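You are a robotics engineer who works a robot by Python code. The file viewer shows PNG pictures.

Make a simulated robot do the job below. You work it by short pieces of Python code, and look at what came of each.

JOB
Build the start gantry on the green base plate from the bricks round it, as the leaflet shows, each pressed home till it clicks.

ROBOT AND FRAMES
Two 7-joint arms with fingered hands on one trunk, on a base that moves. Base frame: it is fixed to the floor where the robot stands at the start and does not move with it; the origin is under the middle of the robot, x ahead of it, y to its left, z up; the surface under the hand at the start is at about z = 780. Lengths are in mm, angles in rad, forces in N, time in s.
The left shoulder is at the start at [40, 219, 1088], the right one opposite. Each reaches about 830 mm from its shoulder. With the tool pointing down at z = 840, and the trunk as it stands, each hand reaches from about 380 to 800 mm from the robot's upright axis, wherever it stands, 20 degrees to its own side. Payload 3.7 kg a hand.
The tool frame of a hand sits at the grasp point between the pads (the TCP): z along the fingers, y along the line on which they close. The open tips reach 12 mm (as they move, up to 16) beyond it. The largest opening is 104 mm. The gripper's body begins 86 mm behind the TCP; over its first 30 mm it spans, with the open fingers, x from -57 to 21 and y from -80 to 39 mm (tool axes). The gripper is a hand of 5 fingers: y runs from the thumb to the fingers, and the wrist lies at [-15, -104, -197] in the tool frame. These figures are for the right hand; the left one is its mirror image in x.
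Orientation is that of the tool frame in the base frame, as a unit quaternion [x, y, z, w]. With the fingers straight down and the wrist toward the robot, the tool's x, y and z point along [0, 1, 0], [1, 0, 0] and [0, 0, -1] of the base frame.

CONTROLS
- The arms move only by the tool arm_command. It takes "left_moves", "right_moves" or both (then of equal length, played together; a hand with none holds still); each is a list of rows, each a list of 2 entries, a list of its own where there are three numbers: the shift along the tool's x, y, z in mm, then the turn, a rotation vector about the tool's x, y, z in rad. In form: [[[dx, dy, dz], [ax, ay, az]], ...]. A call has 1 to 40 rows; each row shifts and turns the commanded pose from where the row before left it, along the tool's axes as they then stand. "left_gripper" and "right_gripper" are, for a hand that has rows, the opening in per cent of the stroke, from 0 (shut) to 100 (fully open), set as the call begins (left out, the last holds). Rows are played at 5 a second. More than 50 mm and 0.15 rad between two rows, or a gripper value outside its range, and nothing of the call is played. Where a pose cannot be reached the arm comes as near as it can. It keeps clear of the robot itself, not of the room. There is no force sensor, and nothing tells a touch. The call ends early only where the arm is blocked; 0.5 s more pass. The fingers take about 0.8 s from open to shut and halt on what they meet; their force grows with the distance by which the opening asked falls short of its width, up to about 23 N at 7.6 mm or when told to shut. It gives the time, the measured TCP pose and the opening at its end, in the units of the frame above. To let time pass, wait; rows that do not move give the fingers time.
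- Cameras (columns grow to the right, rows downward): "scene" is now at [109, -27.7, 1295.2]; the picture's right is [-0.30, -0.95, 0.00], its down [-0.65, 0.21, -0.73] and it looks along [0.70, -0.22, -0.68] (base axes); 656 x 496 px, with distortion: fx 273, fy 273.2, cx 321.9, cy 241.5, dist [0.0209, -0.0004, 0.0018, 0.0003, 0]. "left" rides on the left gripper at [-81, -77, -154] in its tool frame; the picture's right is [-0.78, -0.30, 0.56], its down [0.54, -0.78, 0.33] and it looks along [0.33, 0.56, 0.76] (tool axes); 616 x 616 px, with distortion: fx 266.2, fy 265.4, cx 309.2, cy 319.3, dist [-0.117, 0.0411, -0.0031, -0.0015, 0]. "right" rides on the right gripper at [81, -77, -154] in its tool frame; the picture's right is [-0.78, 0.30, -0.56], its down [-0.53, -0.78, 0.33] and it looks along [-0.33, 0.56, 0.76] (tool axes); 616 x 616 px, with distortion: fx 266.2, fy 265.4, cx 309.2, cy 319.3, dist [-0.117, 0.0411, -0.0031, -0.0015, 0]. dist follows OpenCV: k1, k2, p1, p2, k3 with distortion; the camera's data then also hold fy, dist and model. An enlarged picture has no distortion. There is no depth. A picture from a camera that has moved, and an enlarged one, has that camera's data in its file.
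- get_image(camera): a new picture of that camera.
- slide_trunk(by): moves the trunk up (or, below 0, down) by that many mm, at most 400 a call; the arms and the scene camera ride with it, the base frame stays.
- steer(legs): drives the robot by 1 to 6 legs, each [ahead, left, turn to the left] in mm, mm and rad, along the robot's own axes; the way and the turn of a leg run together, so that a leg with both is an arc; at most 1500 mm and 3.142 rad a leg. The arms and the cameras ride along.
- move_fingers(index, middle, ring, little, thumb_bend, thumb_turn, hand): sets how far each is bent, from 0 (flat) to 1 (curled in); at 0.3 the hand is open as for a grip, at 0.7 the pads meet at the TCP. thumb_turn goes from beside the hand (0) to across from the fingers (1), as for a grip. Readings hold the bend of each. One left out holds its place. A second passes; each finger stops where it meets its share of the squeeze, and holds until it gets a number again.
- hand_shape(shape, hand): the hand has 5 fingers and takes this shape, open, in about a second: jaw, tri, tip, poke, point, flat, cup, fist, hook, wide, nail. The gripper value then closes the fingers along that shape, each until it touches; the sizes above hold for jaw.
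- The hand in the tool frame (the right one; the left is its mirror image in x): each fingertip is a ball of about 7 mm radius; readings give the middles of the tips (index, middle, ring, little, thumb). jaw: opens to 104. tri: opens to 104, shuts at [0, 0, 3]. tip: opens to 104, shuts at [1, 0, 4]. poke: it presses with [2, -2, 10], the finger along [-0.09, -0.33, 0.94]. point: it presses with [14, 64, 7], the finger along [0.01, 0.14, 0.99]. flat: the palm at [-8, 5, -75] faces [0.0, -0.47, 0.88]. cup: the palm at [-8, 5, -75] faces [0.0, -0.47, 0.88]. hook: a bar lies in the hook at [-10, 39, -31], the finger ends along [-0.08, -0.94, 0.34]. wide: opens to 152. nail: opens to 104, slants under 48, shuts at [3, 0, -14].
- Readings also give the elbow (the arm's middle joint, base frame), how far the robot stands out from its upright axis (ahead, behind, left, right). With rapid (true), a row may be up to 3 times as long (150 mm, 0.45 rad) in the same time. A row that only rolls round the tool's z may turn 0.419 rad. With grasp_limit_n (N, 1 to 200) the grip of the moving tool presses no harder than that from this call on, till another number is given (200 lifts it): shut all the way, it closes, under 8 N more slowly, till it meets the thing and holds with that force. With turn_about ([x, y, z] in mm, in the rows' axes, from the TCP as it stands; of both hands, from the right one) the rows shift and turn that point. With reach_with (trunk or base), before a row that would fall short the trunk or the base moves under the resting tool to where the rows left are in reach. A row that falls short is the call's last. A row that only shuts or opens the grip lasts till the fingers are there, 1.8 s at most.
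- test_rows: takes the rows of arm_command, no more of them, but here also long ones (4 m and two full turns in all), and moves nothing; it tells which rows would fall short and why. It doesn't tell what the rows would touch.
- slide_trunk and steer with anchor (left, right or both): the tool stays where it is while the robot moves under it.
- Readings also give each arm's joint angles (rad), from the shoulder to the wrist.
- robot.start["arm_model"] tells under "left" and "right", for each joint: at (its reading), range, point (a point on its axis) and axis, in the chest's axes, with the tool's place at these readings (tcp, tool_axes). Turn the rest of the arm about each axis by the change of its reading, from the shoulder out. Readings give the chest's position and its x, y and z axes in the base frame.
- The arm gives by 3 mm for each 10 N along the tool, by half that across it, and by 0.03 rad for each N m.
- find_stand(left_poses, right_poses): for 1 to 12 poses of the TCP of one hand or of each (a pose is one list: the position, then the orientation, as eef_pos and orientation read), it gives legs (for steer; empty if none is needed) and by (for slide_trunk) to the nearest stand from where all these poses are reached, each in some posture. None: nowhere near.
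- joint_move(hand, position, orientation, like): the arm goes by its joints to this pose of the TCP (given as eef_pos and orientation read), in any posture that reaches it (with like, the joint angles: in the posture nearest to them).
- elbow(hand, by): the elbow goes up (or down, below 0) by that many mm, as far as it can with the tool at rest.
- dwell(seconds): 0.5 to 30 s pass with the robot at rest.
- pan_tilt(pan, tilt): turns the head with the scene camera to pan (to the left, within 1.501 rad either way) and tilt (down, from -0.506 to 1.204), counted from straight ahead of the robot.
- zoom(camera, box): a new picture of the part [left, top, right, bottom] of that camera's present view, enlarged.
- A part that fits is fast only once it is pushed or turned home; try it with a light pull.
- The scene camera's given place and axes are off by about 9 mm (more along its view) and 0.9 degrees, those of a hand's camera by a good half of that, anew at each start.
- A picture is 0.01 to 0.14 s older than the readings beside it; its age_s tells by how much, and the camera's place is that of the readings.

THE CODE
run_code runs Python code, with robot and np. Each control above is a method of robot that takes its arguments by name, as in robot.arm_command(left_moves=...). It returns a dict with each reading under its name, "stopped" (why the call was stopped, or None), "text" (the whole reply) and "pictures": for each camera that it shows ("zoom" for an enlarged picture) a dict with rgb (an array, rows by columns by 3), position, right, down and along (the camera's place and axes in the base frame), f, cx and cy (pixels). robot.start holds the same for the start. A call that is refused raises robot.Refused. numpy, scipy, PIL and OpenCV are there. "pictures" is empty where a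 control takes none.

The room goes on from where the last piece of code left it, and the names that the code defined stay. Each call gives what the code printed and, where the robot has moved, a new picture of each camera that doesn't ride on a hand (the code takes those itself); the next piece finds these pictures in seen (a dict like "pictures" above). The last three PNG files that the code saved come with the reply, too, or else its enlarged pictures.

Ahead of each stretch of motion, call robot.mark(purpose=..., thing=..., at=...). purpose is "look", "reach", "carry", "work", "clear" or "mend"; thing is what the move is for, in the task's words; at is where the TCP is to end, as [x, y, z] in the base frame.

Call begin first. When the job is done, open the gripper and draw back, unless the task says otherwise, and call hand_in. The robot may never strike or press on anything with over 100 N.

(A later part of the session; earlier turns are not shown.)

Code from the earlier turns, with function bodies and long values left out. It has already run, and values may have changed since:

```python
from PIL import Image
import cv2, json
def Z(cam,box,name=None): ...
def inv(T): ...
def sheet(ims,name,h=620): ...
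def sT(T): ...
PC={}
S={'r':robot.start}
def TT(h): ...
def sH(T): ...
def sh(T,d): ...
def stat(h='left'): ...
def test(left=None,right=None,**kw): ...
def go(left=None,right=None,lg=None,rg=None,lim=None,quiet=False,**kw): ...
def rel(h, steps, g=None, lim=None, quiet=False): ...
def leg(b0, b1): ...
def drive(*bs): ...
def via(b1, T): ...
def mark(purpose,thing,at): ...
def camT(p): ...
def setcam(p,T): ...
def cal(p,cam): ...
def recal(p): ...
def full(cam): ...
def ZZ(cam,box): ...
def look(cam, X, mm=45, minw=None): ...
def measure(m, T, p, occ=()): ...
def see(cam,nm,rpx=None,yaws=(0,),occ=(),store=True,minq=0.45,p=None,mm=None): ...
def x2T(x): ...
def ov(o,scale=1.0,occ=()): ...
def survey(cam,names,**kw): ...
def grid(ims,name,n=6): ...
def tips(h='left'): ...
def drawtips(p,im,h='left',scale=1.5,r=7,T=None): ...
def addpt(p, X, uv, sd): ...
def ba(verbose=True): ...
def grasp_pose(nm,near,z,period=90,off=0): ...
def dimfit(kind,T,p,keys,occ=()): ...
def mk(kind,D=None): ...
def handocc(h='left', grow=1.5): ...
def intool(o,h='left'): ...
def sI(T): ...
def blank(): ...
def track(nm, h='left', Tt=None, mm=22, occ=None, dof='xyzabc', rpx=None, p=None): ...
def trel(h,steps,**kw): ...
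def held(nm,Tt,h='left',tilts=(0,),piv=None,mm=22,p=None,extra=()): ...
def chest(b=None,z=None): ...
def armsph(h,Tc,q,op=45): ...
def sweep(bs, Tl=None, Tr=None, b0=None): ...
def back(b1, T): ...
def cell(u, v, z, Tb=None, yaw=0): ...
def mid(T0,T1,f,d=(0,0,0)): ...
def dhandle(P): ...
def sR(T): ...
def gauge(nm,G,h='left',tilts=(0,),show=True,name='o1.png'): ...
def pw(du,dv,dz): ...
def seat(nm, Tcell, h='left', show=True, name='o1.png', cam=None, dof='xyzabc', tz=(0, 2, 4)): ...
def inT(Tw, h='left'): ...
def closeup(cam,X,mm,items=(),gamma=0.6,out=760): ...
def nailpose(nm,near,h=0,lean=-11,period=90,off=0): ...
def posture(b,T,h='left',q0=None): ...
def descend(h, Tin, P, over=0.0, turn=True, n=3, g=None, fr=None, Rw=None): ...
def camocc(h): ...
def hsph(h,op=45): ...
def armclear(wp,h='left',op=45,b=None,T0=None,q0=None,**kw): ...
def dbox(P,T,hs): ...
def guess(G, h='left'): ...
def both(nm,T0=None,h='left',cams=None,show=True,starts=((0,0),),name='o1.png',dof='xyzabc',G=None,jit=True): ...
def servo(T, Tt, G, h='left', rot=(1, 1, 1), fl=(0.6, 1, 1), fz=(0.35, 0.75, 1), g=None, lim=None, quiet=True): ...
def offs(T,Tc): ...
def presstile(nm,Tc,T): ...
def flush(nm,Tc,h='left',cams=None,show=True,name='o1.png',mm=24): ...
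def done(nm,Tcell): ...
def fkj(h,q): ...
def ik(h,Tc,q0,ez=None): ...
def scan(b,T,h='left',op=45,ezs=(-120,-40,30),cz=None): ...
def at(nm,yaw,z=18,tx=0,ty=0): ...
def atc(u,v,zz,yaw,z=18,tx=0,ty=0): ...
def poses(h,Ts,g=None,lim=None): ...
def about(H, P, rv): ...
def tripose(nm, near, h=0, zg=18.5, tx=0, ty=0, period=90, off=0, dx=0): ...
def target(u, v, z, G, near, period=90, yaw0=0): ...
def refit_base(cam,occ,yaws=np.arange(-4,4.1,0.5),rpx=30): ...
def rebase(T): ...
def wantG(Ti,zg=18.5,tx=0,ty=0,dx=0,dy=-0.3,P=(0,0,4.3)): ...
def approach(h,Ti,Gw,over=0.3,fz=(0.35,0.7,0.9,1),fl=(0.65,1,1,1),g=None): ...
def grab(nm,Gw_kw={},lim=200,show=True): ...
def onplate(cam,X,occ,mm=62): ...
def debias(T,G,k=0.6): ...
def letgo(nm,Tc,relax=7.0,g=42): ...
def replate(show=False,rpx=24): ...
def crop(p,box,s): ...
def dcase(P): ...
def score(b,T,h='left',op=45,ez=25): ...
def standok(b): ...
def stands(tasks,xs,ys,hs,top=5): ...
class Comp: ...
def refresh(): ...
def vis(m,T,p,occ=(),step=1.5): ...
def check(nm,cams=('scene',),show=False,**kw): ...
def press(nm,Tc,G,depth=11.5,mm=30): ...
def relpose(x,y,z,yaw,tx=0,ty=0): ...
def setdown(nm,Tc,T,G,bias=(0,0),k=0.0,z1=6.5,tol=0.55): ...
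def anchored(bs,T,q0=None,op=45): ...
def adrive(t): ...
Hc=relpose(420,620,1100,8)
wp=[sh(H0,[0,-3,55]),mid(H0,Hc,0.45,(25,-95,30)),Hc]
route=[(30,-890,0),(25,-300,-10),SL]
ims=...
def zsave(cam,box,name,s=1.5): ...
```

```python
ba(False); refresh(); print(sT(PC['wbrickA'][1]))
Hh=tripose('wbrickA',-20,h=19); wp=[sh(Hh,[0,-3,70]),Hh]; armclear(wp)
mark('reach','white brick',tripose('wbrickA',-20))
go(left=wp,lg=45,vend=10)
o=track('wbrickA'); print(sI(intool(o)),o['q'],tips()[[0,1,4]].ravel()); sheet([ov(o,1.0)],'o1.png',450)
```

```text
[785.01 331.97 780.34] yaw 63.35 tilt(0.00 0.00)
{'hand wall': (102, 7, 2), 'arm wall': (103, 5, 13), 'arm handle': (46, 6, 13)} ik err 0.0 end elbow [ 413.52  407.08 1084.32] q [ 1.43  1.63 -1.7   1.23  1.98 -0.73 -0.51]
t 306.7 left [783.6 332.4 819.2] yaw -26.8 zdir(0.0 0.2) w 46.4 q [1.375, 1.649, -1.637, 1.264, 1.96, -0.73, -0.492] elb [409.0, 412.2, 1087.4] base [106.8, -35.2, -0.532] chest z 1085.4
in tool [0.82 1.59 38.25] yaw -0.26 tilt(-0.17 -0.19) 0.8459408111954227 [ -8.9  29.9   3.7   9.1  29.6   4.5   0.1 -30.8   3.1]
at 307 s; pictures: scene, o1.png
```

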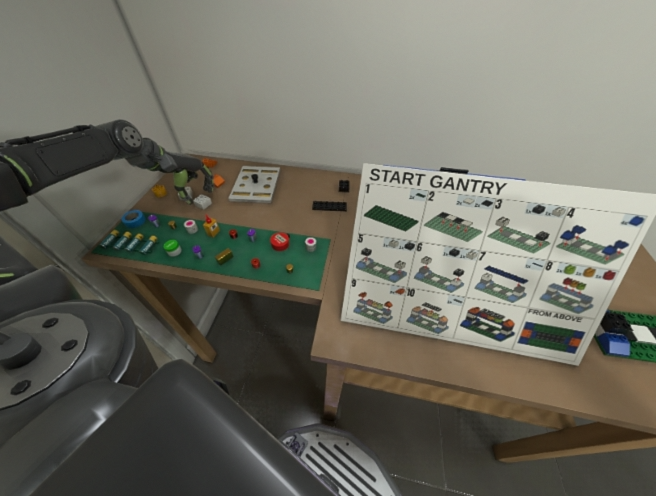

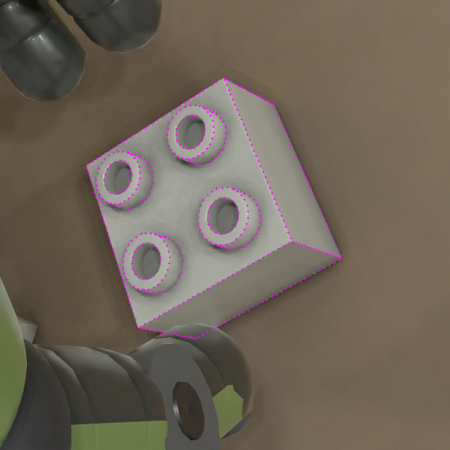

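```python
G=grab('wbrickA',dict(zg=19.0),lim=14); stat()
SP=(0,-800,0)
Tc=target(11,3,19.2,G,-4); Hp=sh(Tc,pw(0,0,12))@inv(G); print(sH(Hp)); scan(SP,Hp)
H0=TT('left')
for cp in [(460,450,1100,0),(470,300,1100,-2),(440,380,1100,0)]:
    Hc=relpose(*cp); print(cp,sH(Hc),'->',sH(back(SP,Hc)))
    wp=[sh(H0,[0,0,60]),mid(H0,Hc,0.6,(0,0,50)),Hc]; q=armclear(wp); sweep([(20,-350,-8),SP],Tl=Hc)
    Hb=back(SP,Hc); armclear([sh(Hp,[0,0,120]),Hp],b=SP,T0=Hb,q0=q)
```

```text
hover in tool [0.82 1.59 38.25] yaw -0.26 tilt(-0.17 -0.18) 0.85
t 309.2 left [785.0 331.9 799.5] yaw -26.4 zdir(0.3 0.2) w 28.5 q [1.342, 1.628, -1.676, 1.246, 2.011, -0.66, -0.524] elb [420.7, 407.9, 1083.9] base [106.8, -35.2, -0.532] chest z 1085.4
held  in tool [-0.01 -1.40 17.85] yaw -0.92 tilt(0.52 0.31) 0.78 [ -9.3  20.4   3.7   8.   19.9   4.3   0.5 -22.2   2.7]
t 309.2 left [785.0 331.9 799.5] yaw -26.4 zdir(0.3 0.2) w 28.5 q [1.342, 1.628, -1.676, 1.246, 2.011, -0.66, -0.524] elb [420.7, 407.9, 1083.9] base [106.8, -35.2, -0.532] chest z 1085.4
[468.9 -715.6 835.9] yaw -5.0 zdir(0.4 0.5)
   rel 469 84 yaw -5 reach 349 hand 167(18) | ez -120 e0 j6:0.41 arm 124 | ez  -40 e0 j4:0.45 arm 140 | ez   30 e0 j4:0.45 arm 156
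(460, 450, 1100, 0) [731.5 119.3 1100.0] yaw -30.5 zdir(0.0 0.0) -> [460.0 -350.0 1100.0] yaw 0.0 zdir(0.0 0.0)
{'hand wall': (103, 0, 2), 'arm wall': (101, 2, 13), 'arm handle': (46, 0, 1)} ik err 0.0 end elbow [ 485.33  346.94 1115.21] q [ 1.78  1.32 -1.11  1.6   1.47 -1.62  0.26]
{'left leaf': (82, (9, -462)), 'left wall': (159, (106, -35)), 'left handle': (108, (106, -35)), 'right leaf': (227, (89, -72)), 'legs': (41, (106, -35))}
{'hand leaf': (44, 4, 24)} ik err 0.0 end elbow [ 300.   -407.09 1034.54] q [ 1.37  0.64 -1.53  2.06  0.76 -1.44  1.37]
(470, 300, 1100, -2) [664.0 -15.1 1100.0] yaw -32.5 zdir(0.0 0.0) -> [470.0 -500.0 1100.0] yaw -2.0 zdir(0.0 0.0)
{'hand leaf': (90, 13, 23), 'hand wall': (103, 0, 2), 'arm wall': (99, 3, 13), 'arm handle': (44, 3, 13), 'hand case': (117, 13, 23)} ik err 0.0 end elbow [ 525.09  288.79 1131.85] q [ 1.8   1.09 -1.13  1.84  1.42 -1.67  0.67]
{'left leaf': (45, (44, -201)), 'left wall': (214, (106, -35)), 'left handle': (173, (106, -35)), 'right leaf': (227, (89, -72)), 'legs': (41, (106, -35))}
{'hand leaf': (64, 1, 24)} ik err 0.0 end elbow [ 300.07 -407.07 1034.97] q [ 1.37  0.64 -1.53  2.06  0.76 -1.44  1.37]
(440, 380, 1100, 0) [678.7 69.1 1100.0] yaw -30.5 zdir(0.0 0.0) -> [440.0 -420.0 1100.0] yaw 0.0 zdir(0.0 0.0)
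{'hand wall': (103, 0, 2), 'arm wall': (98, 3, 13), 'arm handle': (44, 3, 13)} ik err 0.0 end elbow [ 490.6   340.78 1116.75] q [ 1.77  1.29 -1.08  1.83  1.47 -1.67  0.51]
{'left leaf': (85, (25, -295)), 'left wall': (165, (106, -35)), 'left handle': (115, (106, -35)), 'right leaf': (227, (89, -72)), 'legs': (41, (106, -35))}
{'hand leaf': (66, 3, 24)} ik err 0.0 end elbow [ 299.43 -407.21 1031.36] q [ 1.36  0.64 -1.51  2.06  0.75 -1.44  1.36]
at 309 s; pictures: scene, o1.png
```

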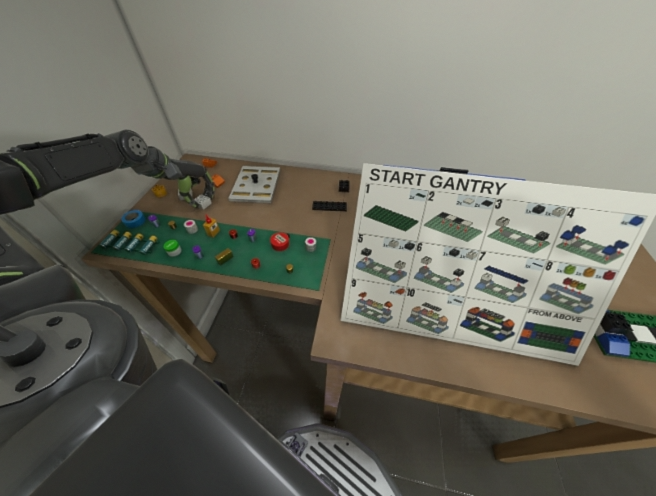

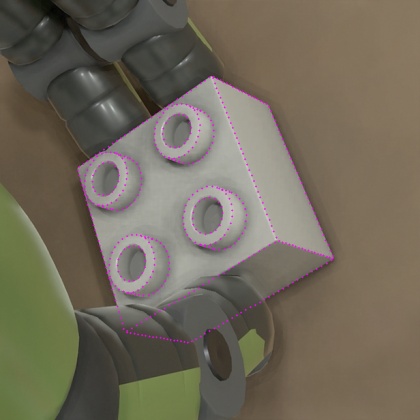

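```python
Hc=relpose(440,290,1105,-2); wp=[sh(H0,[0,0,70]),mid(H0,Hc,0.5,(0,15,90)),Hc]; q=armclear(wp); sweep([(20,-350,-8),SP],Tl=Hc)
mark('carry','white brick',Tc@inv(G))
go(left=wp,lim=14)
o=held('wbrickA',G); G=intool(o); print(sI(G),o['q']); assert o['q']>0.6
drive((20,-350,-8),SP); replate(); 
Tc=target(11,3,19.2,G,-4); Hp=sh(Tc,pw(0,0,12))@inv(G); wp=[sh(Hp,[0,0,90]),Hp]; armclear(wp); blank()
```

```text
{'hand leaf': (78, 13, 23), 'hand wall': (103, 0, 2), 'arm wall': (97, 4, 13), 'arm handle': (43, 3, 13)} ik err 0.0 end elbow [ 520.82  296.33 1130.97] q [ 1.8   1.11 -1.08  1.94  1.46 -1.73  0.75]
{'left leaf': (54, (59, -149)), 'left wall': (208, (106, -35)), 'left handle': (166, (106, -35)), 'right leaf': (227, (89, -72)), 'legs': (41, (106, -35))}
t 313.2 left [633.0 -9.1 1104.4] yaw -32.5 zdir(-0.3 -0.0) w 28.0 q [1.897, 1.131, -1.183, 1.941, 1.497, -1.695, 0.756] elb [520.4, 306.4, 1139.6] base [106.8, -35.2, -0.532] chest z 1083.2
in tool [-0.50 -0.83 17.67] yaw -0.90 tilt(0.75 0.62) 0.7684585830513335
base [-1.0, -798.9, -0.003] t 318.0 out [498.0, 389.0, 573.0, 583.0]
plate [474.29 -635.33 780.49] yaw 85.96 tilt(0.00 0.00) 0.86 was [473.31 -635.50 780.49] yaw 85.91 tilt(0.00 0.00)
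{'hand leaf': (86, 1, 24)} ik err 0.0 end elbow [ 302.44 -406.76 1046.26] q [ 1.43  0.64 -1.59  2.07  0.77 -1.41  1.4 ]
at 318 s; pictures: scene, n.png
```

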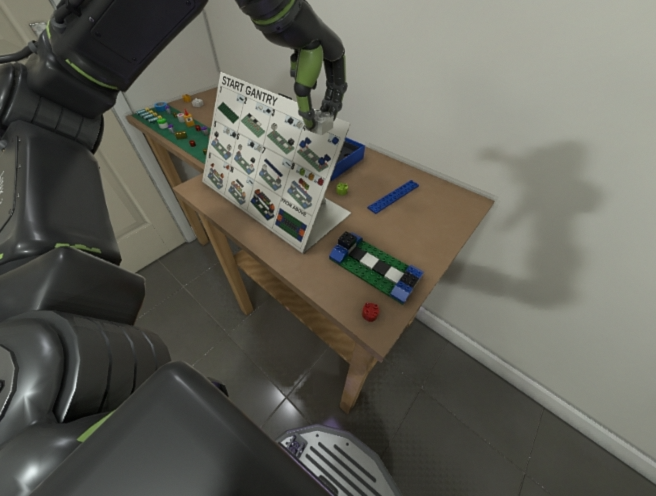

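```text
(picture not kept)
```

```python
go(left=wp,vend=9)
T,R,G,ps=both('wbrickA',G=G); print(offs(T,Tc),S['q'])
```

```text
t 321.2 left [467.7 -715.8 835.8] yaw -5.1 zdir(0.5 0.6) w 27.3 q [1.417, 0.632, -1.576, 2.07, 0.77, -1.429, 1.407] elb [306.6, -404.6, 1045.6] base [-1.0, -799.0, -0.003] chest z 1085.4
wbrickA u 178.43 v 45.55 z 31.62 yaw 0.61 tilt(0.38 -0.18) q 0.73 [0.71, 0.84] | in tool [-0.43 -0.80 17.61] yaw -1.46 tilt(1.02 0.59)
(array([-2.43,  2.45, 12.42]), array([0.18, 0.38, 0.61])) 0.7309678223579338
at 321 s; pictures: scene, o1.png
```

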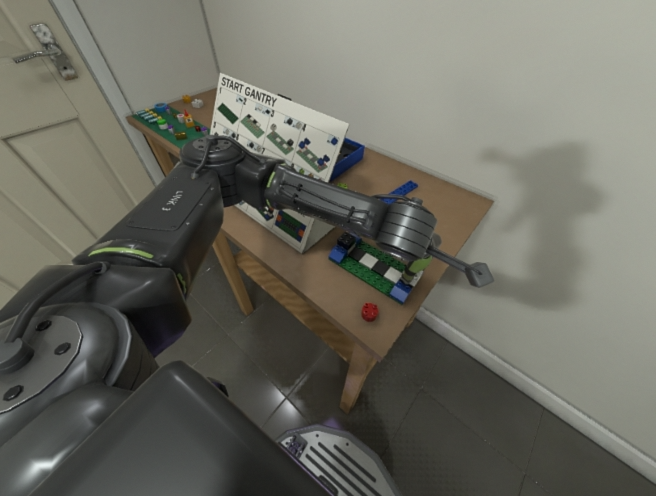

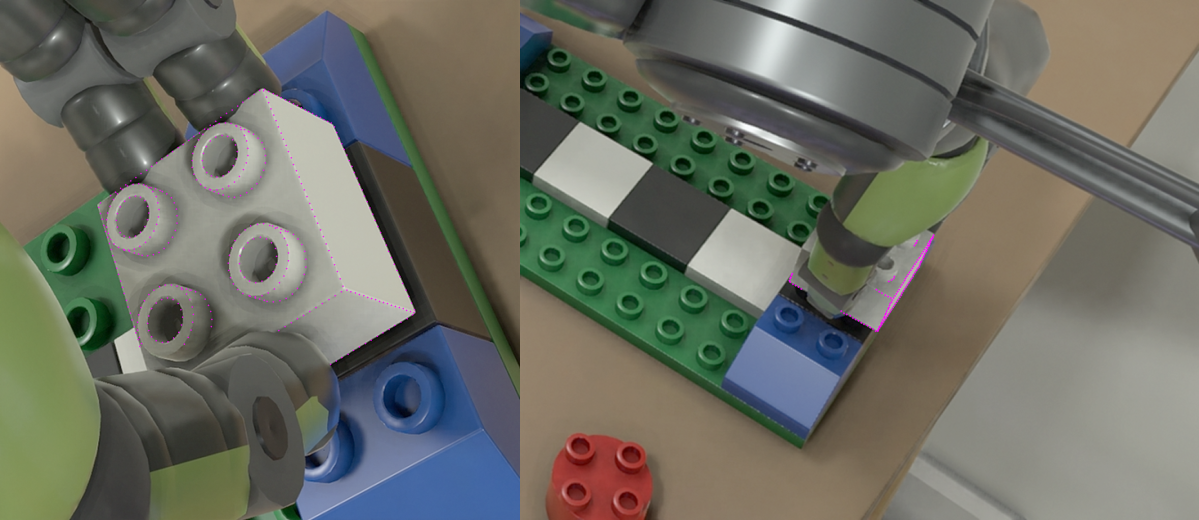

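```python
T,G,ok=setdown('wbrickA',Tc,T,G); print(ok)
```

```text
wbrickA u 175.61 v 48.17 z 26.08 yaw 0.09 tilt(-0.10 0.11) q 0.73 [0.71, 0.84] | in tool [-0.42 -0.79 17.63] yaw -1.45 tilt(0.97 0.59)
   off [ 0.39 -0.17  6.88] [-0.11 -0.1   0.09]
wbrickA u 176.11 v 47.99 z 22.80 yaw -0.30 tilt(-0.14 0.06) q 0.74 [0.71, 0.85] | in tool [-0.42 -0.82 17.54] yaw -1.55 tilt(0.97 0.63)
   off [-0.11  0.01  3.6 ] [-0.06 -0.14 -0.3 ] plate [474.54 -635.64 780.39] yaw 85.96 tilt(0.00 0.00)
True
at 323 s; pictures: scene, o1.png
```

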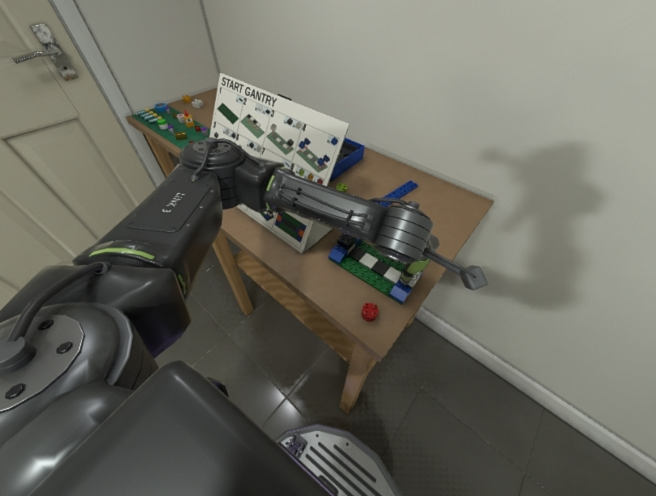

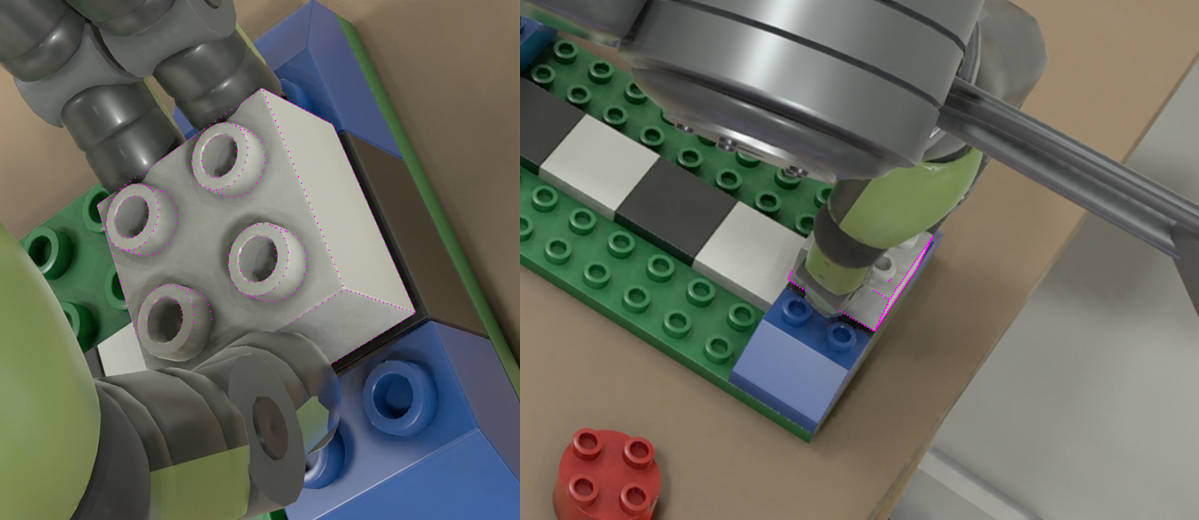

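```python
d,a=press('wbrickA',Tc,G,depth=12)
```

```text
t 324.6 left [470.7 -715.4 822.5] yaw -6.0 zdir(1.3 0.8) w 25.9 q [1.384, 0.639, -1.592, 2.054, 0.721, -1.391, 1.389] elb [301.2, -403.6, 1035.3] base [-1.0, -799.0, -0.003] chest z 1085.7
wbrickA u 176.00 v 48.00 z 19.27 yaw 0.00 tilt(-0.15 0.10) q 0.76 [0.68, 0.87] | in tool [0.22 -1.05 16.24] yaw -1.96 tilt(0.77 1.09)
   wbrickA: height 0.07 tilt -0.10 -0.15 | height only 0.01 (q 0.75)
   went down 5.7 [ -8.1  18.7   3.6   9.3  19.2   2.4   0.  -21.4   1.6]
at 325 s; pictures: scene, o1.png
```

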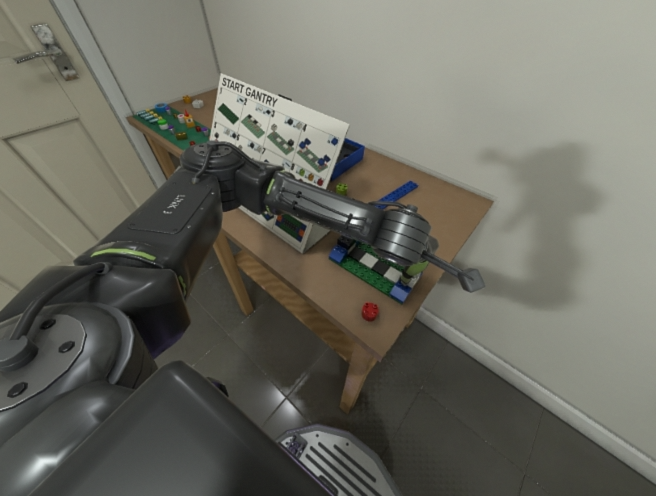

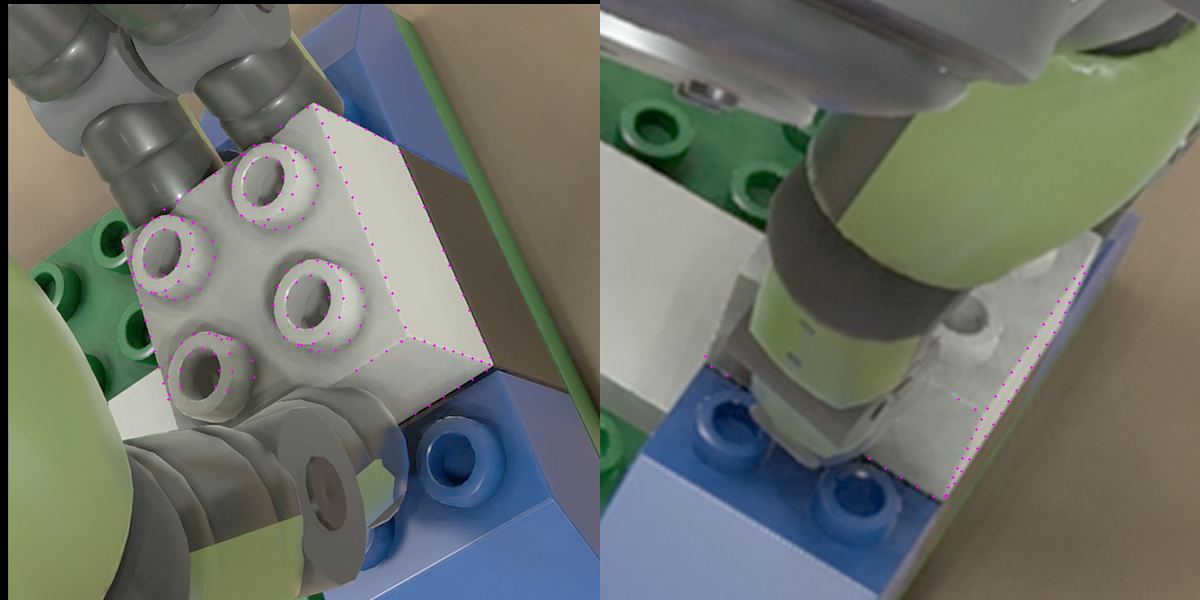

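```python
for ty in (0,2,4,6):
    Gw=wantG(np.eye(4),zg=18,ty=ty); Tq=target(1,3,38.4,Gw,-4); H=Tq@inv(Gw); print(ty,sH(H)); scan(SP,H); scan((0,-740,0),H)
H=tripose('wbrickB',20,ty=4)
for b in [(100,-30,-30),(100,-40,-35),(100,-70,-35),(90,-50,-38)]: print(b,round(standok(b))); scan(b,H)
```

```text
0 [479.3 -555.7 843.3] yaw -4.1 zdir(0.0 0.0)
   rel 479 244 yaw -4 reach 344 hand 8(18) | ez -120 e0 j4:0.43 arm 113 | ez  -40 e0 j4:0.43 arm 113 | ez   30 e0 j4:0.43 arm 113
   rel 479 184 yaw -4 reach 340 hand 8(18) | ez -120 e0 j4:0.42 arm 113 | ez  -40 e0 j4:0.42 arm 113 | ez   30 e0 j4:0.42 arm 113
2 [479.3 -555.9 843.3] yaw -4.1 zdir(0.1 2.0)
   rel 479 244 yaw -4 reach 342 hand 10(18) | ez -120 e0 j4:0.43 arm 115 | ez  -40 e0 j4:0.43 arm 115 | ez   30 e0 j4:0.43 arm 115
   rel 479 184 yaw -4 reach 340 hand 10(18) | ez -120 e0 j4:0.42 arm 115 | ez  -40 e0 j4:0.42 arm 115 | ez   30 e0 j4:0.42 arm 115
4 [479.3 -556.0 843.3] yaw -4.1 zdir(0.3 4.0)
   rel 479 244 yaw -4 reach 341 hand 13(18) | ez -120 e0 j4:0.42 arm 117 | ez  -40 e0 j4:0.42 arm 117 | ez   30 e0 j4:0.42 arm 117
   rel 479 184 yaw -4 reach 340 hand 13(18) | ez -120 e0 j4:0.42 arm 117 | ez  -40 e0 j4:0.42 arm 117 | ez   30 e0 j4:0.42 arm 117
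6 [479.3 -556.2 843.3] yaw -4.1 zdir(0.4 6.0)
   rel 479 244 yaw -4 reach 340 hand 16(18) | ez -120 e0 j4:0.42 arm 120 | ez  -40 e0 j4:0.42 arm 120 | ez   30 e0 j4:0.42 arm 120
   rel 479 184 yaw -4 reach 340 hand 16(18) | ez -120 e0 j4:0.42 arm 120 | ez  -40 e0 j4:0.42 arm 120 | ez   30 e0 j4:0.42 arm 120
(100, -30, -30) 59
   rel 410 726 yaw 50 reach 532 hand 83(18) | ez -120 e0 j6:0.85 arm 78 | ez  -40 e0 j6:1.10 arm 46 | ez   13 e0 j3:0.01 arm 69
(100, -40, -35) 57
   rel 339 767 yaw 55 reach 529 hand 83(18) | ez -120 e0 j6:0.87 arm 88 | ez  -33 e0 j3:0.01 arm 59 | ez   30 e0 j2:0.87 arm 89
(100, -70, -35) 56
   rel 322 792 yaw 55 reach 544 hand 83(18) | ez -120 e0 j6:0.89 arm 113 | ez  -35 e0 j3:0.01 arm 86 | ez   30 e0 j2:0.87 arm 112
(90, -50, -38) 67
   rel 300 798 yaw 58 reach 540 hand 83(18) | ez -120 e0 j6:0.89 arm 105 | ez  -40 e0 j3:0.17 arm 77 | ez   30 e0 j2:0.86 arm 104
at 325 s; pictures: none, as the robot has not moved
```

```python
letgo('wbrickA',Tc,relax=7,g=42); stat()
SL=(100,-45,-33); route=[(20,-350,-8),SL]
H0=TT('left'); Hc=relpose(410,520,1105,30); wp=[sh(H0,[0,0,70]),mid(H0,Hc,0.42,(-25,-30,110)),Hc]
q=armclear(wp); sweep(route,Tl=Hc); Hh=tripose('wbrickB',20,h=19,ty=4); armclear([sh(Hh,[0,-3,80]),Hh],b=SL,T0=back(SL,Hc),q0=q); test(left=wp); blank()
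```

```text
t 326.6 left [470.4 -714.2 821.0] yaw -5.9 zdir(0.8 1.2) w 45.2 q [1.386, 0.639, -1.59, 2.058, 0.728, -1.4, 1.389] elb [302.8, -405.8, 1033.0] base [-1.0, -799.0, -0.003] chest z 1085.0
{'hand leaf': (96, 7, 24)} ik err 0.0 end elbow [  94.63 -268.47 1112.34] q [ 1.9   1.44 -1.19  1.69  1.25 -1.77  0.62]
{'left leaf': (137, (2, -555)), 'left wall': (157, (99, -45)), 'left handle': (106, (99, -45)), 'right leaf': (250, (43, -193)), 'legs': (47, (99, -45))}
{'hand wall': (83, 10, 18), 'arm handle': (64, 5, 13)} ik err 0.0 end elbow [ 433.65  378.09 1081.65] q [ 1.45  1.6  -1.71  1.17  1.21 -0.82  0.68]
left 15 rows leaflet 96 (row 8, part 23) wall 382
every row is in reach
left fingertips at the last pose, as now bent (base frame): [[438.0, -272.0, 1100.0], [430.0, -257.0, 1100.0], [391.0, -261.0, 1162.0], [384.0, -252.0, 1167.0], [383.0, -294.0, 1101.0]]
at 327 s; pictures: scene, n.png
```

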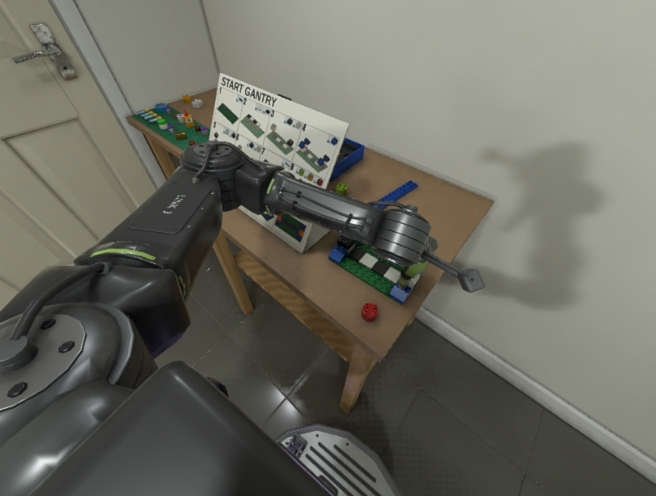

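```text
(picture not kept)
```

```python
Hc=relpose(400,520,1040,30); wp=[sh(H0,[0,0,70]),mid(H0,Hc,0.42,(-25,-30,90)),Hc]
q=armclear(wp); sweep(route,Tl=Hc)
mark('clear','white brick',Hc); go(left=wp,lg=45)
d,a=check('wbrickA',show=True,mm=40); replate(); assert abs(d[2])<0.5
mark('reach','white brick',tripose('wbrickB',20,ty=4))
sweep(route); drive(*route); stat()
ims=survey('scene',['wbrickB','yellow','orangeA','orangeB'],occ=[handocc(),camocc('left')])+survey('left',['wbrickB','yellow'],occ=[handocc()])
sheet(ims,'o2.png',240)
```

```text
{'hand leaf': (76, 8, 23)} ik err 0.0 end elbow [  52.31 -262.79 1094.65] q [ 1.76  1.59 -1.24  1.84  1.27 -1.59  0.7 ]
{'left leaf': (113, (2, -555)), 'left wall': (133, (99, -45)), 'left handle': (77, (99, -45)), 'right leaf': (250, (43, -193)), 'legs': (47, (99, -45))}
t 330.3 left [398.9 -276.5 1038.3] yaw 29.7 zdir(0.2 0.0) w 46.7 q [1.754, 1.592, -1.222, 1.852, 1.272, -1.602, 0.693] elb [49.5, -256.0, 1092.5] base [-1.0, -799.0, -0.003] chest z 1082.5
wbrickA u 176.00 v 48.00 z 19.33 yaw 0.00 tilt(-0.22 0.41) q 0.88 [0.87] | 
   wbrickA: height 0.13 tilt -0.41 -0.22 | height only -0.07 (q 0.88)
plate [474.27 -635.71 780.49] yaw 85.90 tilt(0.00 0.00) 0.86 was [473.31 -635.50 780.49] yaw 85.91 tilt(0.00 0.00)
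{'left leaf': (114, (2, -555)), 'left wall': (132, (99, -45)), 'left handle': (74, (99, -45)), 'right leaf': (249, (50, -167)), 'legs': (47, (99, -45))}
base [98.5, -50.4, -0.574] t 335.4 out [460.0, 390.0, 596.0, 584.0]
t 335.4 left [713.8 172.9 1038.8] yaw -2.9 zdir(0.2 -0.1) w 46.7 q [1.754, 1.59, -1.222, 1.855, 1.272, -1.604, 0.696] elb [431.9, 375.5, 1090.8] base [98.5, -50.4, -0.574] chest z 1081.6
wbrickB scene [817.77 394.50 780.00] yaw 19.73 tilt(-0.62 -0.53) 0.91
yellow scene [829.97 477.76 773.08] yaw 83.96 tilt(-0.21 -0.50) 0.85
orangeA scene [885.77 325.18 777.75] yaw -115.13 tilt(0.02 1.12) 0.95
orangeB scene [988.68 382.03 775.95] yaw -14.43 tilt(-0.59 -0.27) 0.93
at 335 s; pictures: scene, o1.png, o2.png
```

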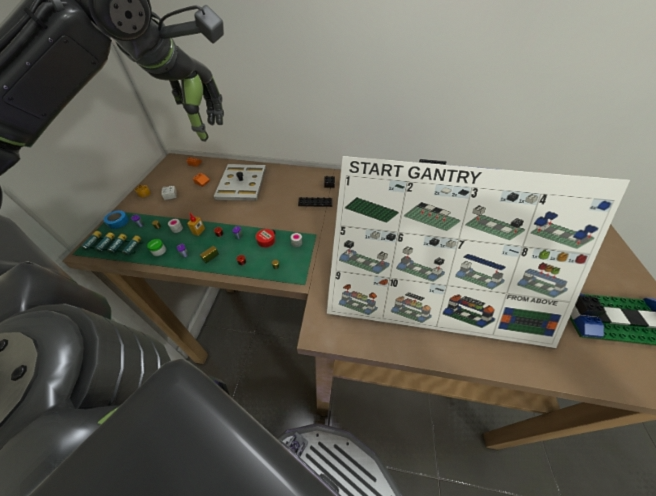

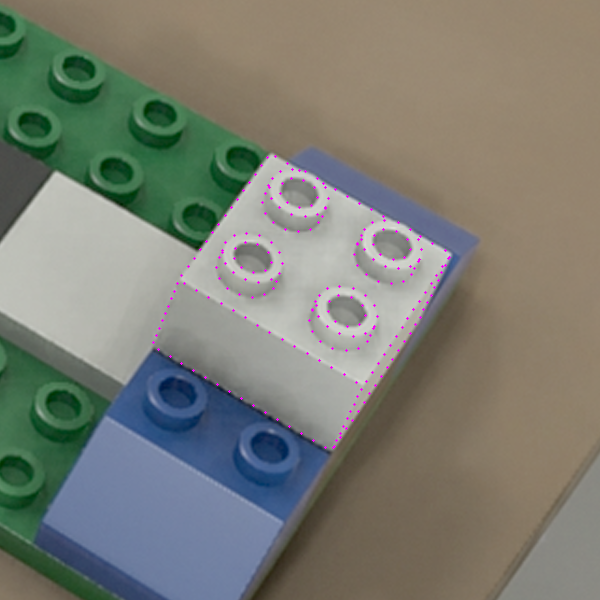

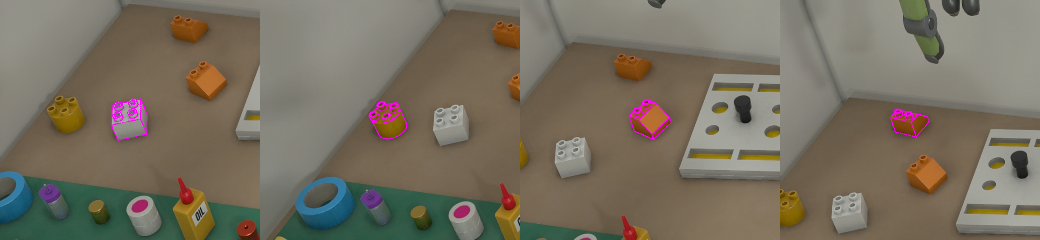

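```python
Hh=tripose('wbrickB',20,h=20,zg=18,ty=4); wp=[sh(Hh,[-5,-10,90]),Hh]; armclear(wp)
go(left=wp,lg=45,vend=10,blend=60)
G=grab('wbrickB',dict(zg=18.0,ty=4),lim=14); stat()
H0=TT('left'); Tc=target(1,3,38.4,G,-4); Hp=sh(Tc,pw(0,0,12))@inv(G); print(sH(Hp))
Hc=relpose(410,290,1040,-2,0,4); wp=[sh(H0,[0,0,70]),mid(H0,Hc,0.4,(0,15,100)),Hc]; q=armclear(wp); sweep([(20,-350,-8),SP],Tl=Hc)
Hb=back(SP,Hc); print(sH(Hb)); armclear([sh(Hp,[-5,-8,70]),Hp],b=SP,T0=Hb,q0=q)
```

```text
{'hand wall': (83, 9, 18), 'arm handle': (64, 3, 13)} ik err 0.0 end elbow [ 432.54  372.5  1078.56] q [ 1.42  1.59 -1.67  1.15  1.23 -0.83  0.65]
t 338.8 left [815.7 393.5 816.3] yaw 19.5 zdir(-1.5 3.7) w 46.7 q [1.318, 1.599, -1.562, 1.166, 1.229, -0.831, 0.661] elb [428.8, 377.2, 1081.6] base [98.5, -50.4, -0.574] chest z 1081.6
hover in tool [-1.61 1.85 36.70] yaw 89.71 tilt(3.53 -0.33) 0.76
t 341.2 left [818.5 394.7 799.0] yaw 20.0 zdir(-1.6 4.1) w 27.8 q [1.281, 1.578, -1.588, 1.147, 1.22, -0.784, 0.702] elb [437.8, 372.6, 1076.2] base [98.5, -50.4, -0.574] chest z 1081.6
held  in tool [-1.05 -1.07 18.27] yaw 90.60 tilt(4.36 -0.23) 0.72 [ -8.7  20.1   3.9   8.5  20.5   3.8  -0.1 -21.8   2.1]
t 341.2 left [818.5 394.7 799.0] yaw 20.0 zdir(-1.6 4.1) w 27.8 q [1.281, 1.578, -1.588, 1.147, 1.22, -0.784, 0.702] elb [437.8, 372.6, 1076.2] base [98.5, -50.4, -0.574] chest z 1081.6
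[480.1 -556.1 855.6] yaw -3.5 zdir(0.0 4.4)
{'hand leaf': (22, 14, 23), 'hand wall': (83, 0, 18), 'arm handle': (62, 5, 13), 'hand case': (74, 14, 23)} ik err 0.0 end elbow [ 510.63  292.91 1105.17] q [ 1.68  1.23 -1.09  2.18  1.39 -1.67  0.83]
{'left leaf': (14, (76, -97)), 'left wall': (210, (98, -50)), 'left handle': (156, (98, -50)), 'right leaf': (253, (39, -208)), 'legs': (48, (98, -50))}
[410.0 -510.0 1040.0] yaw -2.0 zdir(0.1 4.0)
{'hand leaf': (12, 6, 18)} ik err 0.0 end elbow [ 204.47 -312.58 1042.7 ] q [ 1.31  1.07 -1.36  2.09  0.88 -1.31  0.99]
at 341 s; pictures: scene, o1.png
```

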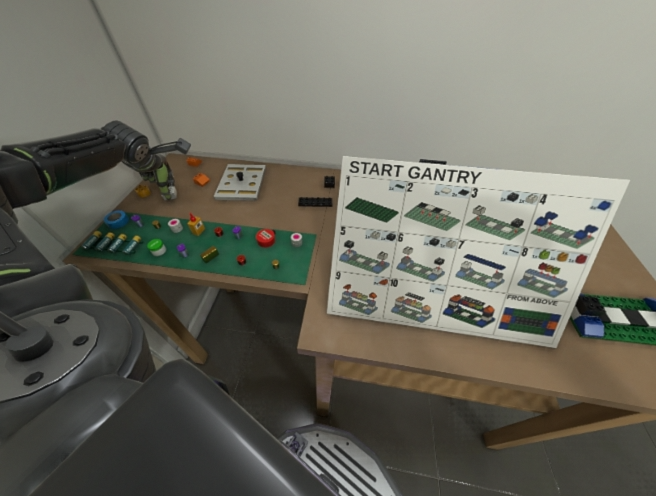

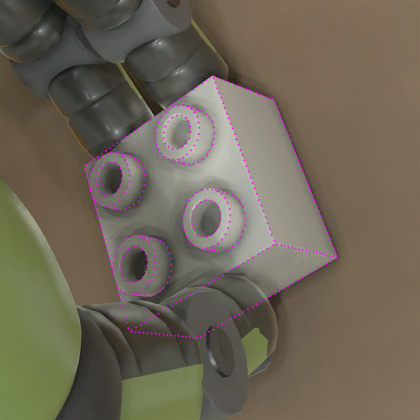

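```python
Hc=relpose(430,270,1105,-2,0,4); wp=[sh(H0,[0,0,70]),mid(H0,Hc,0.45,(0,15,100)),Hc]; q=armclear(wp); sweep([(20,-350,-8),SP],Tl=Hc)
mark('carry','white brick',Tc@inv(G))
go(left=wp,lim=14)
o=held('wbrickB',G); G=intool(o); print(sI(G),o['q']); assert o['q']>0.6
drive((20,-350,-8),SP); replate(); 
Tc=target(1,3,38.4,G,-4); Hp=sh(Tc,pw(0,0,12))@inv(G); wp=[sh(Hp,[-8,-8,80]),Hp]; armclear(wp); blank()
```

```text
{'hand leaf': (51, 14, 23), 'hand wall': (83, 0, 18), 'arm handle': (65, 4, 13), 'hand case': (106, 15, 23)} ik err 0.0 end elbow [ 536.49  241.16 1131.32] q [ 1.79  1.03 -1.03  1.99  1.42 -1.84  0.81]
{'left leaf': (49, (87, -73)), 'left handle': (220, (98, -50)), 'right leaf': (253, (39, -208)), 'legs': (48, (98, -50))}
t 345.6 left [603.3 -59.6 1102.4] yaw -34.7 zdir(2.5 3.4) w 26.9 q [1.864, 1.038, -1.126, 2.004, 1.438, -1.798, 0.836] elb [533.1, 248.4, 1139.0] base [98.5, -50.4, -0.574] chest z 1082.4
in tool [-0.87 -1.40 17.96] yaw 90.71 tilt(4.07 0.88) 0.7297765156742726
base [-0.9, -807.5, -0.001] t 350.4 out [489.0, 390.0, 559.0, 584.0]
plate [474.01 -634.55 780.49] yaw 85.94 tilt(0.00 0.00) 0.86 was [473.31 -635.50 780.49] yaw 85.91 tilt(0.00 0.00)
{'hand leaf': (11, 7, 18)} ik err 0.0 end elbow [ 196.05 -314.65 1049.69] q [ 1.34  1.1  -1.41  2.1   0.87 -1.26  1.  ]
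at 350 s; pictures: scene, n.png
```

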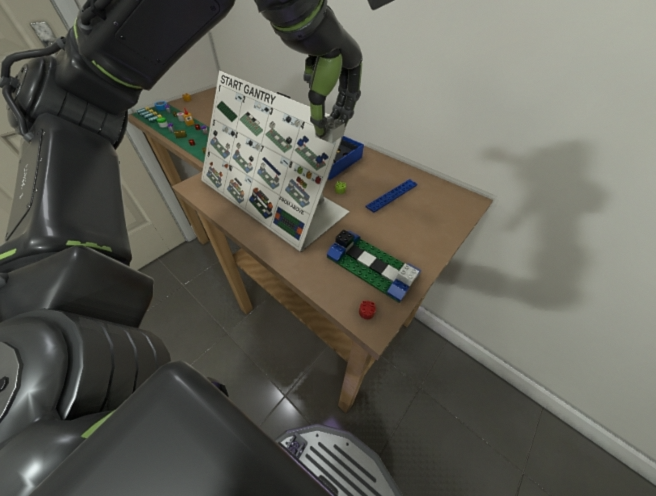

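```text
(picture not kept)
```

```python
go(left=wp,vend=9)
T,R,G,ps=both('wbrickB',G=G); print(offs(T,Tc),S['q'])
```

```text
t 352.7 left [482.1 -558.1 855.1] yaw -3.8 zdir(1.3 4.2) w 26.9 q [1.342, 1.089, -1.401, 2.114, 0.871, -1.274, 1.009] elb [198.0, -311.6, 1047.6] base [-0.9, -807.5, -0.001] chest z 1081.0
wbrickB u 18.54 v 47.30 z 49.81 yaw -90.14 tilt(0.25 0.04) q 0.76 [0.85, 0.89] | in tool [-0.91 -1.32 17.80] yaw 90.66 tilt(4.30 1.08)
(array([-0.7 , -2.54, 11.41]), array([-0.25, -0.04, -0.14])) 0.7617900991058341
at 353 s; pictures: scene, o1.png
```

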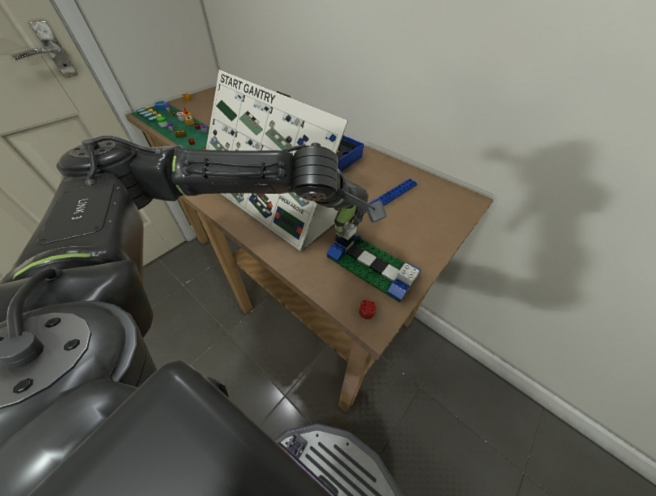

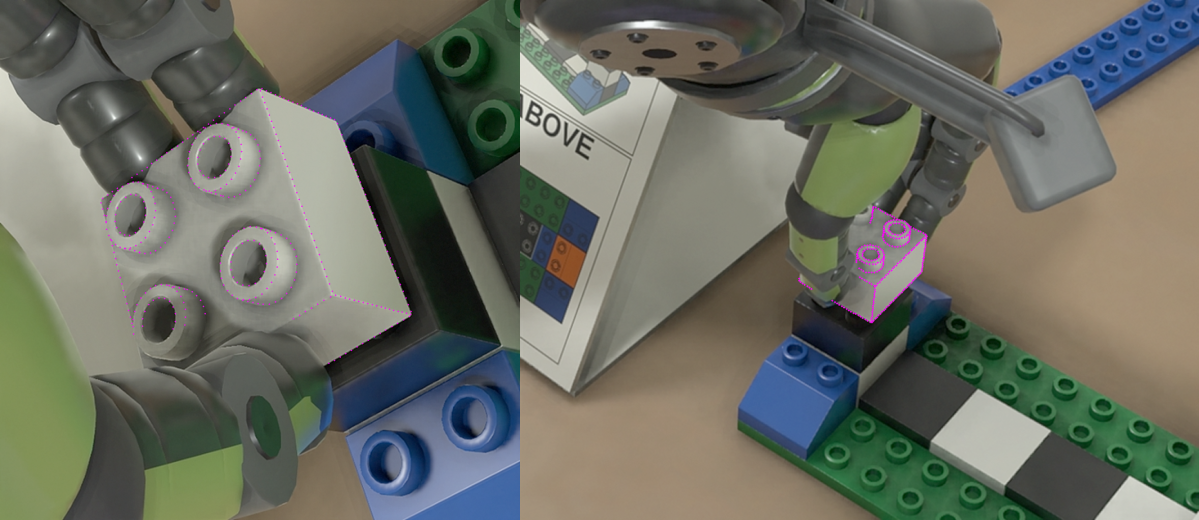

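```python
T,G,ok=setdown('wbrickB',Tc,T,G); print(ok)
if ok: d,a=press('wbrickB',Tc,G,depth=12)
```

```text
wbrickB u 15.85 v 48.62 z 45.56 yaw -90.17 tilt(0.17 0.07) q 0.77 [0.85, 0.9] | in tool [-0.87 -1.29 17.88] yaw 90.73 tilt(4.30 1.09)
   off [0.62 0.15 7.16] [-0.17 -0.07 -0.17]
wbrickB u 16.46 v 47.70 z 41.99 yaw -87.84 tilt(-0.91 0.07) q 0.69 [0.85, 0.9] | in tool [-0.89 -1.52 17.63] yaw 88.69 tilt(3.40 0.86)
   off [-0.3  -0.46  3.59] [ 0.91 -0.09  2.16] plate [474.14 -636.18 780.84] yaw 85.97 tilt(0.00 0.00)
True
t 356.0 left [482.0 -555.6 842.0] yaw -3.3 zdir(1.7 4.2) w 25.6 q [1.307, 1.086, -1.41, 2.101, 0.826, -1.251, 1.021] elb [202.6, -310.9, 1041.5] base [-0.9, -807.5, -0.001] chest z 1079.6
wbrickB u 16.00 v 48.00 z 38.11 yaw -90.00 tilt(0.19 0.36) q 0.70 [0.86, 0.9] | in tool [-0.54 -1.73 16.38] yaw 90.66 tilt(4.51 1.08)
   wbrickB: height -0.29 tilt -0.19 -0.36 | height only -0.32 (q 0.54)
   went down 5.5 [ -8.5  18.4   3.2   9.   19.1   2.1   2.2 -22.7   2.3]
at 356 s; pictures: scene, o1.png
```

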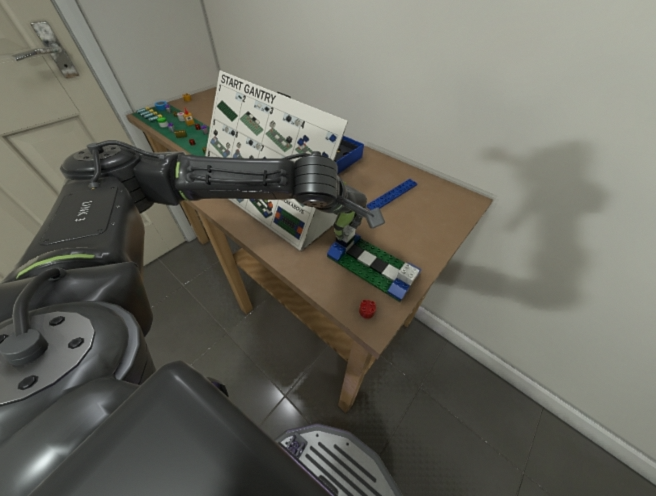

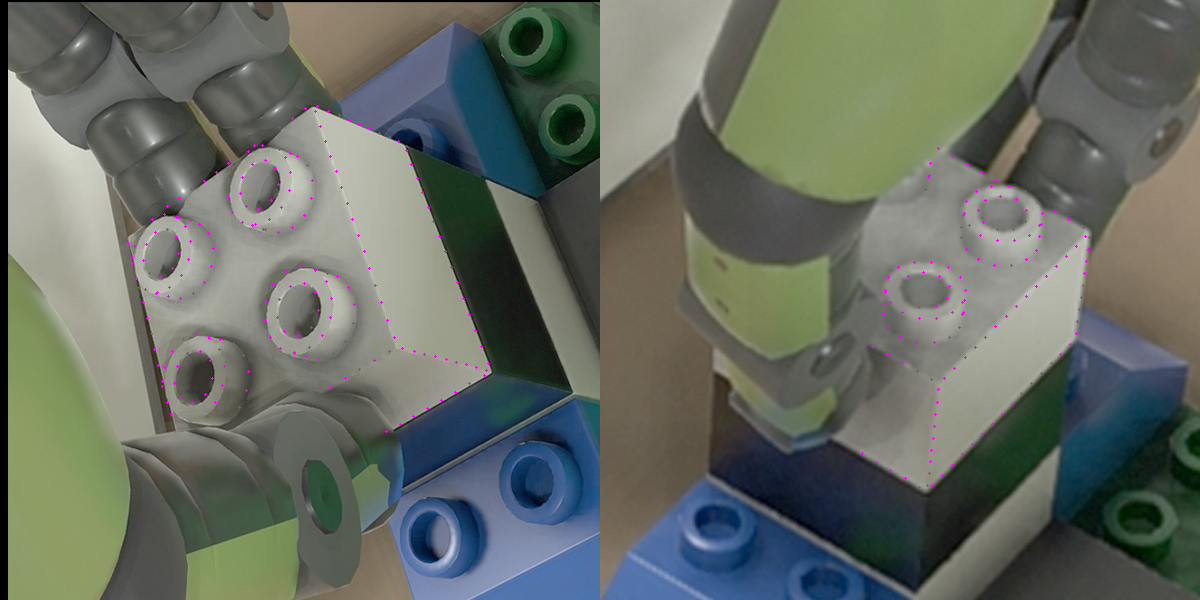

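```python
for near,ty in ((0,0),(0,-5),(-90,0)):
    H=tripose('bbrickA',near,h=0,zg=18,ty=ty); print(sH(H))
    stands([H,sh(H,[0,20,150])],range(100,261,40),range(-20,221,40),(-50,-40,-30,-20,-10),top=4)
    scan((140,70,-27),H)
```

```text
[885.9 -61.2 798.3] yaw -0.3 zdir(0.0 0.0)
(72, (220, 180, -40), 33, [72, 91])
(72, (220, 180, -50), 33, [72, 80])
(72, (180, 180, -50), 49, [72, 97])
(72, (180, 140, -40), 37, [72, 106])
   rel 724 222 yaw 27 reach 592 hand 50(12) | ez -119 e0 j2:0.36 arm 59 | ez  -40 e0 j4:0.60 arm 72 | ez   18 e0 j3:0.02 arm 68
[885.9 -60.8 798.3] yaw -0.3 zdir(-0.0 -5.0)
(83, (220, 180, -40), 33, [83, 105])
(83, (220, 180, -50), 33, [83, 94])
(83, (180, 180, -50), 49, [83, 111])
(83, (180, 140, -50), 37, [83, 111])
   rel 724 222 yaw 27 reach 584 hand 50(12) | ez -120 e0 j2:0.56 arm 82 | ez  -40 e0 j4:0.70 arm 83 | ez   29 e0 j3:0.01 arm 83
[885.9 -61.2 798.3] yaw -90.3 zdir(0.0 0.0)
(48, (220, 180, -50), 33, [48, 51])
(4, (180, 140, -50), 37, [4, 51])
(2, (220, 180, -40), 33, [2, 51])
(2, (180, 180, -50), 49, [2, 51])
   rel 724 222 yaw -63 reach 611 hand 37(13) | ez  -27 e55 j4:0.01 arm 103 | ez  -23 e51 j5:0.03 arm 106 | ez  -51 e56 j4:0.01 arm 102
at 356 s; pictures: none, as the robot has not moved
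```

```python
letgo('wbrickB',Tc,relax=7,g=42); stat()
SL=(145,100,-30); route=[(25,-300,-3),SL]
H0=TT('left'); Hc=relpose(520,270,1105,22); wp=[sh(H0,[-3,-3,60]),mid(H0,Hc,0.55,(-25,-25,0)),Hc]
q=armclear(wp); sweep(route,Tl=Hc); Hh=tripose('bbrickA',0,h=20,zg=18); Hb=back(SL,Hc); print(sH(Hb)); armclear([mid(Hb,Hh,0.55,(45,10,60)),sh(Hh,[0,3,70]),Hh],b=SL,T0=Hb,q0=q); test(left=wp); blank()
```

```text
t 358.0 left [481.7 -555.3 841.4] yaw -3.3 zdir(1.1 4.3) w 44.1 q [1.309, 1.086, -1.408, 2.103, 0.836, -1.258, 1.018] elb [198.7, -311.6, 1039.8] base [-0.9, -807.5, -0.001] chest z 1080.0
{'hand leaf': (12, 0, 18)} ik err 0.0 end elbow [ 258.92 -369.91 1147.99] q [ 1.83  0.82 -1.2   1.67  1.18 -1.87  1.07]
{'left leaf': (51, (0, -765)), 'left wall': (141, (144, 100)), 'left handle': (134, (144, 100)), 'right leaf': (160, (43, -160)), 'legs': (36, (144, 100))}
[730.3 73.8 1105.0] yaw -8.0 zdir(0.0 0.0)
{'hand leaf': (113, 8, 2), 'arm leaf': (93, 10, 4), 'hand wall': (50, 8, 12), 'hand case': (67, 10, 2), 'arm case': (75, 10, 6)} ik err 0.0 end elbow [ 587.58  173.84 1033.96] q [ 1.41  0.27 -1.41  0.67  0.84 -1.15  1.04]
left 9 rows leaflet 12 (row 0, part 18) wall 356
every row is in reach
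left fingertips at the last pose, as now bent (base frame): [[549.0, -536.0, 1101.0], [543.0, -520.0, 1101.0], [503.0, -518.0, 1162.0], [498.0, -508.0, 1168.0], [491.0, -550.0, 1102.0]]
at 358 s; pictures: scene, n.png
```

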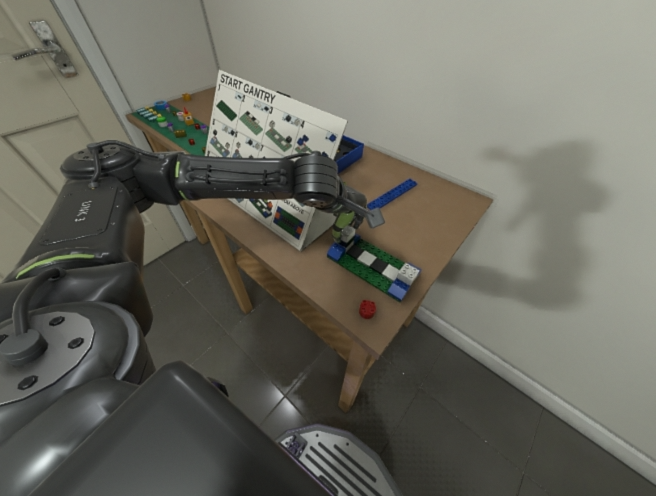

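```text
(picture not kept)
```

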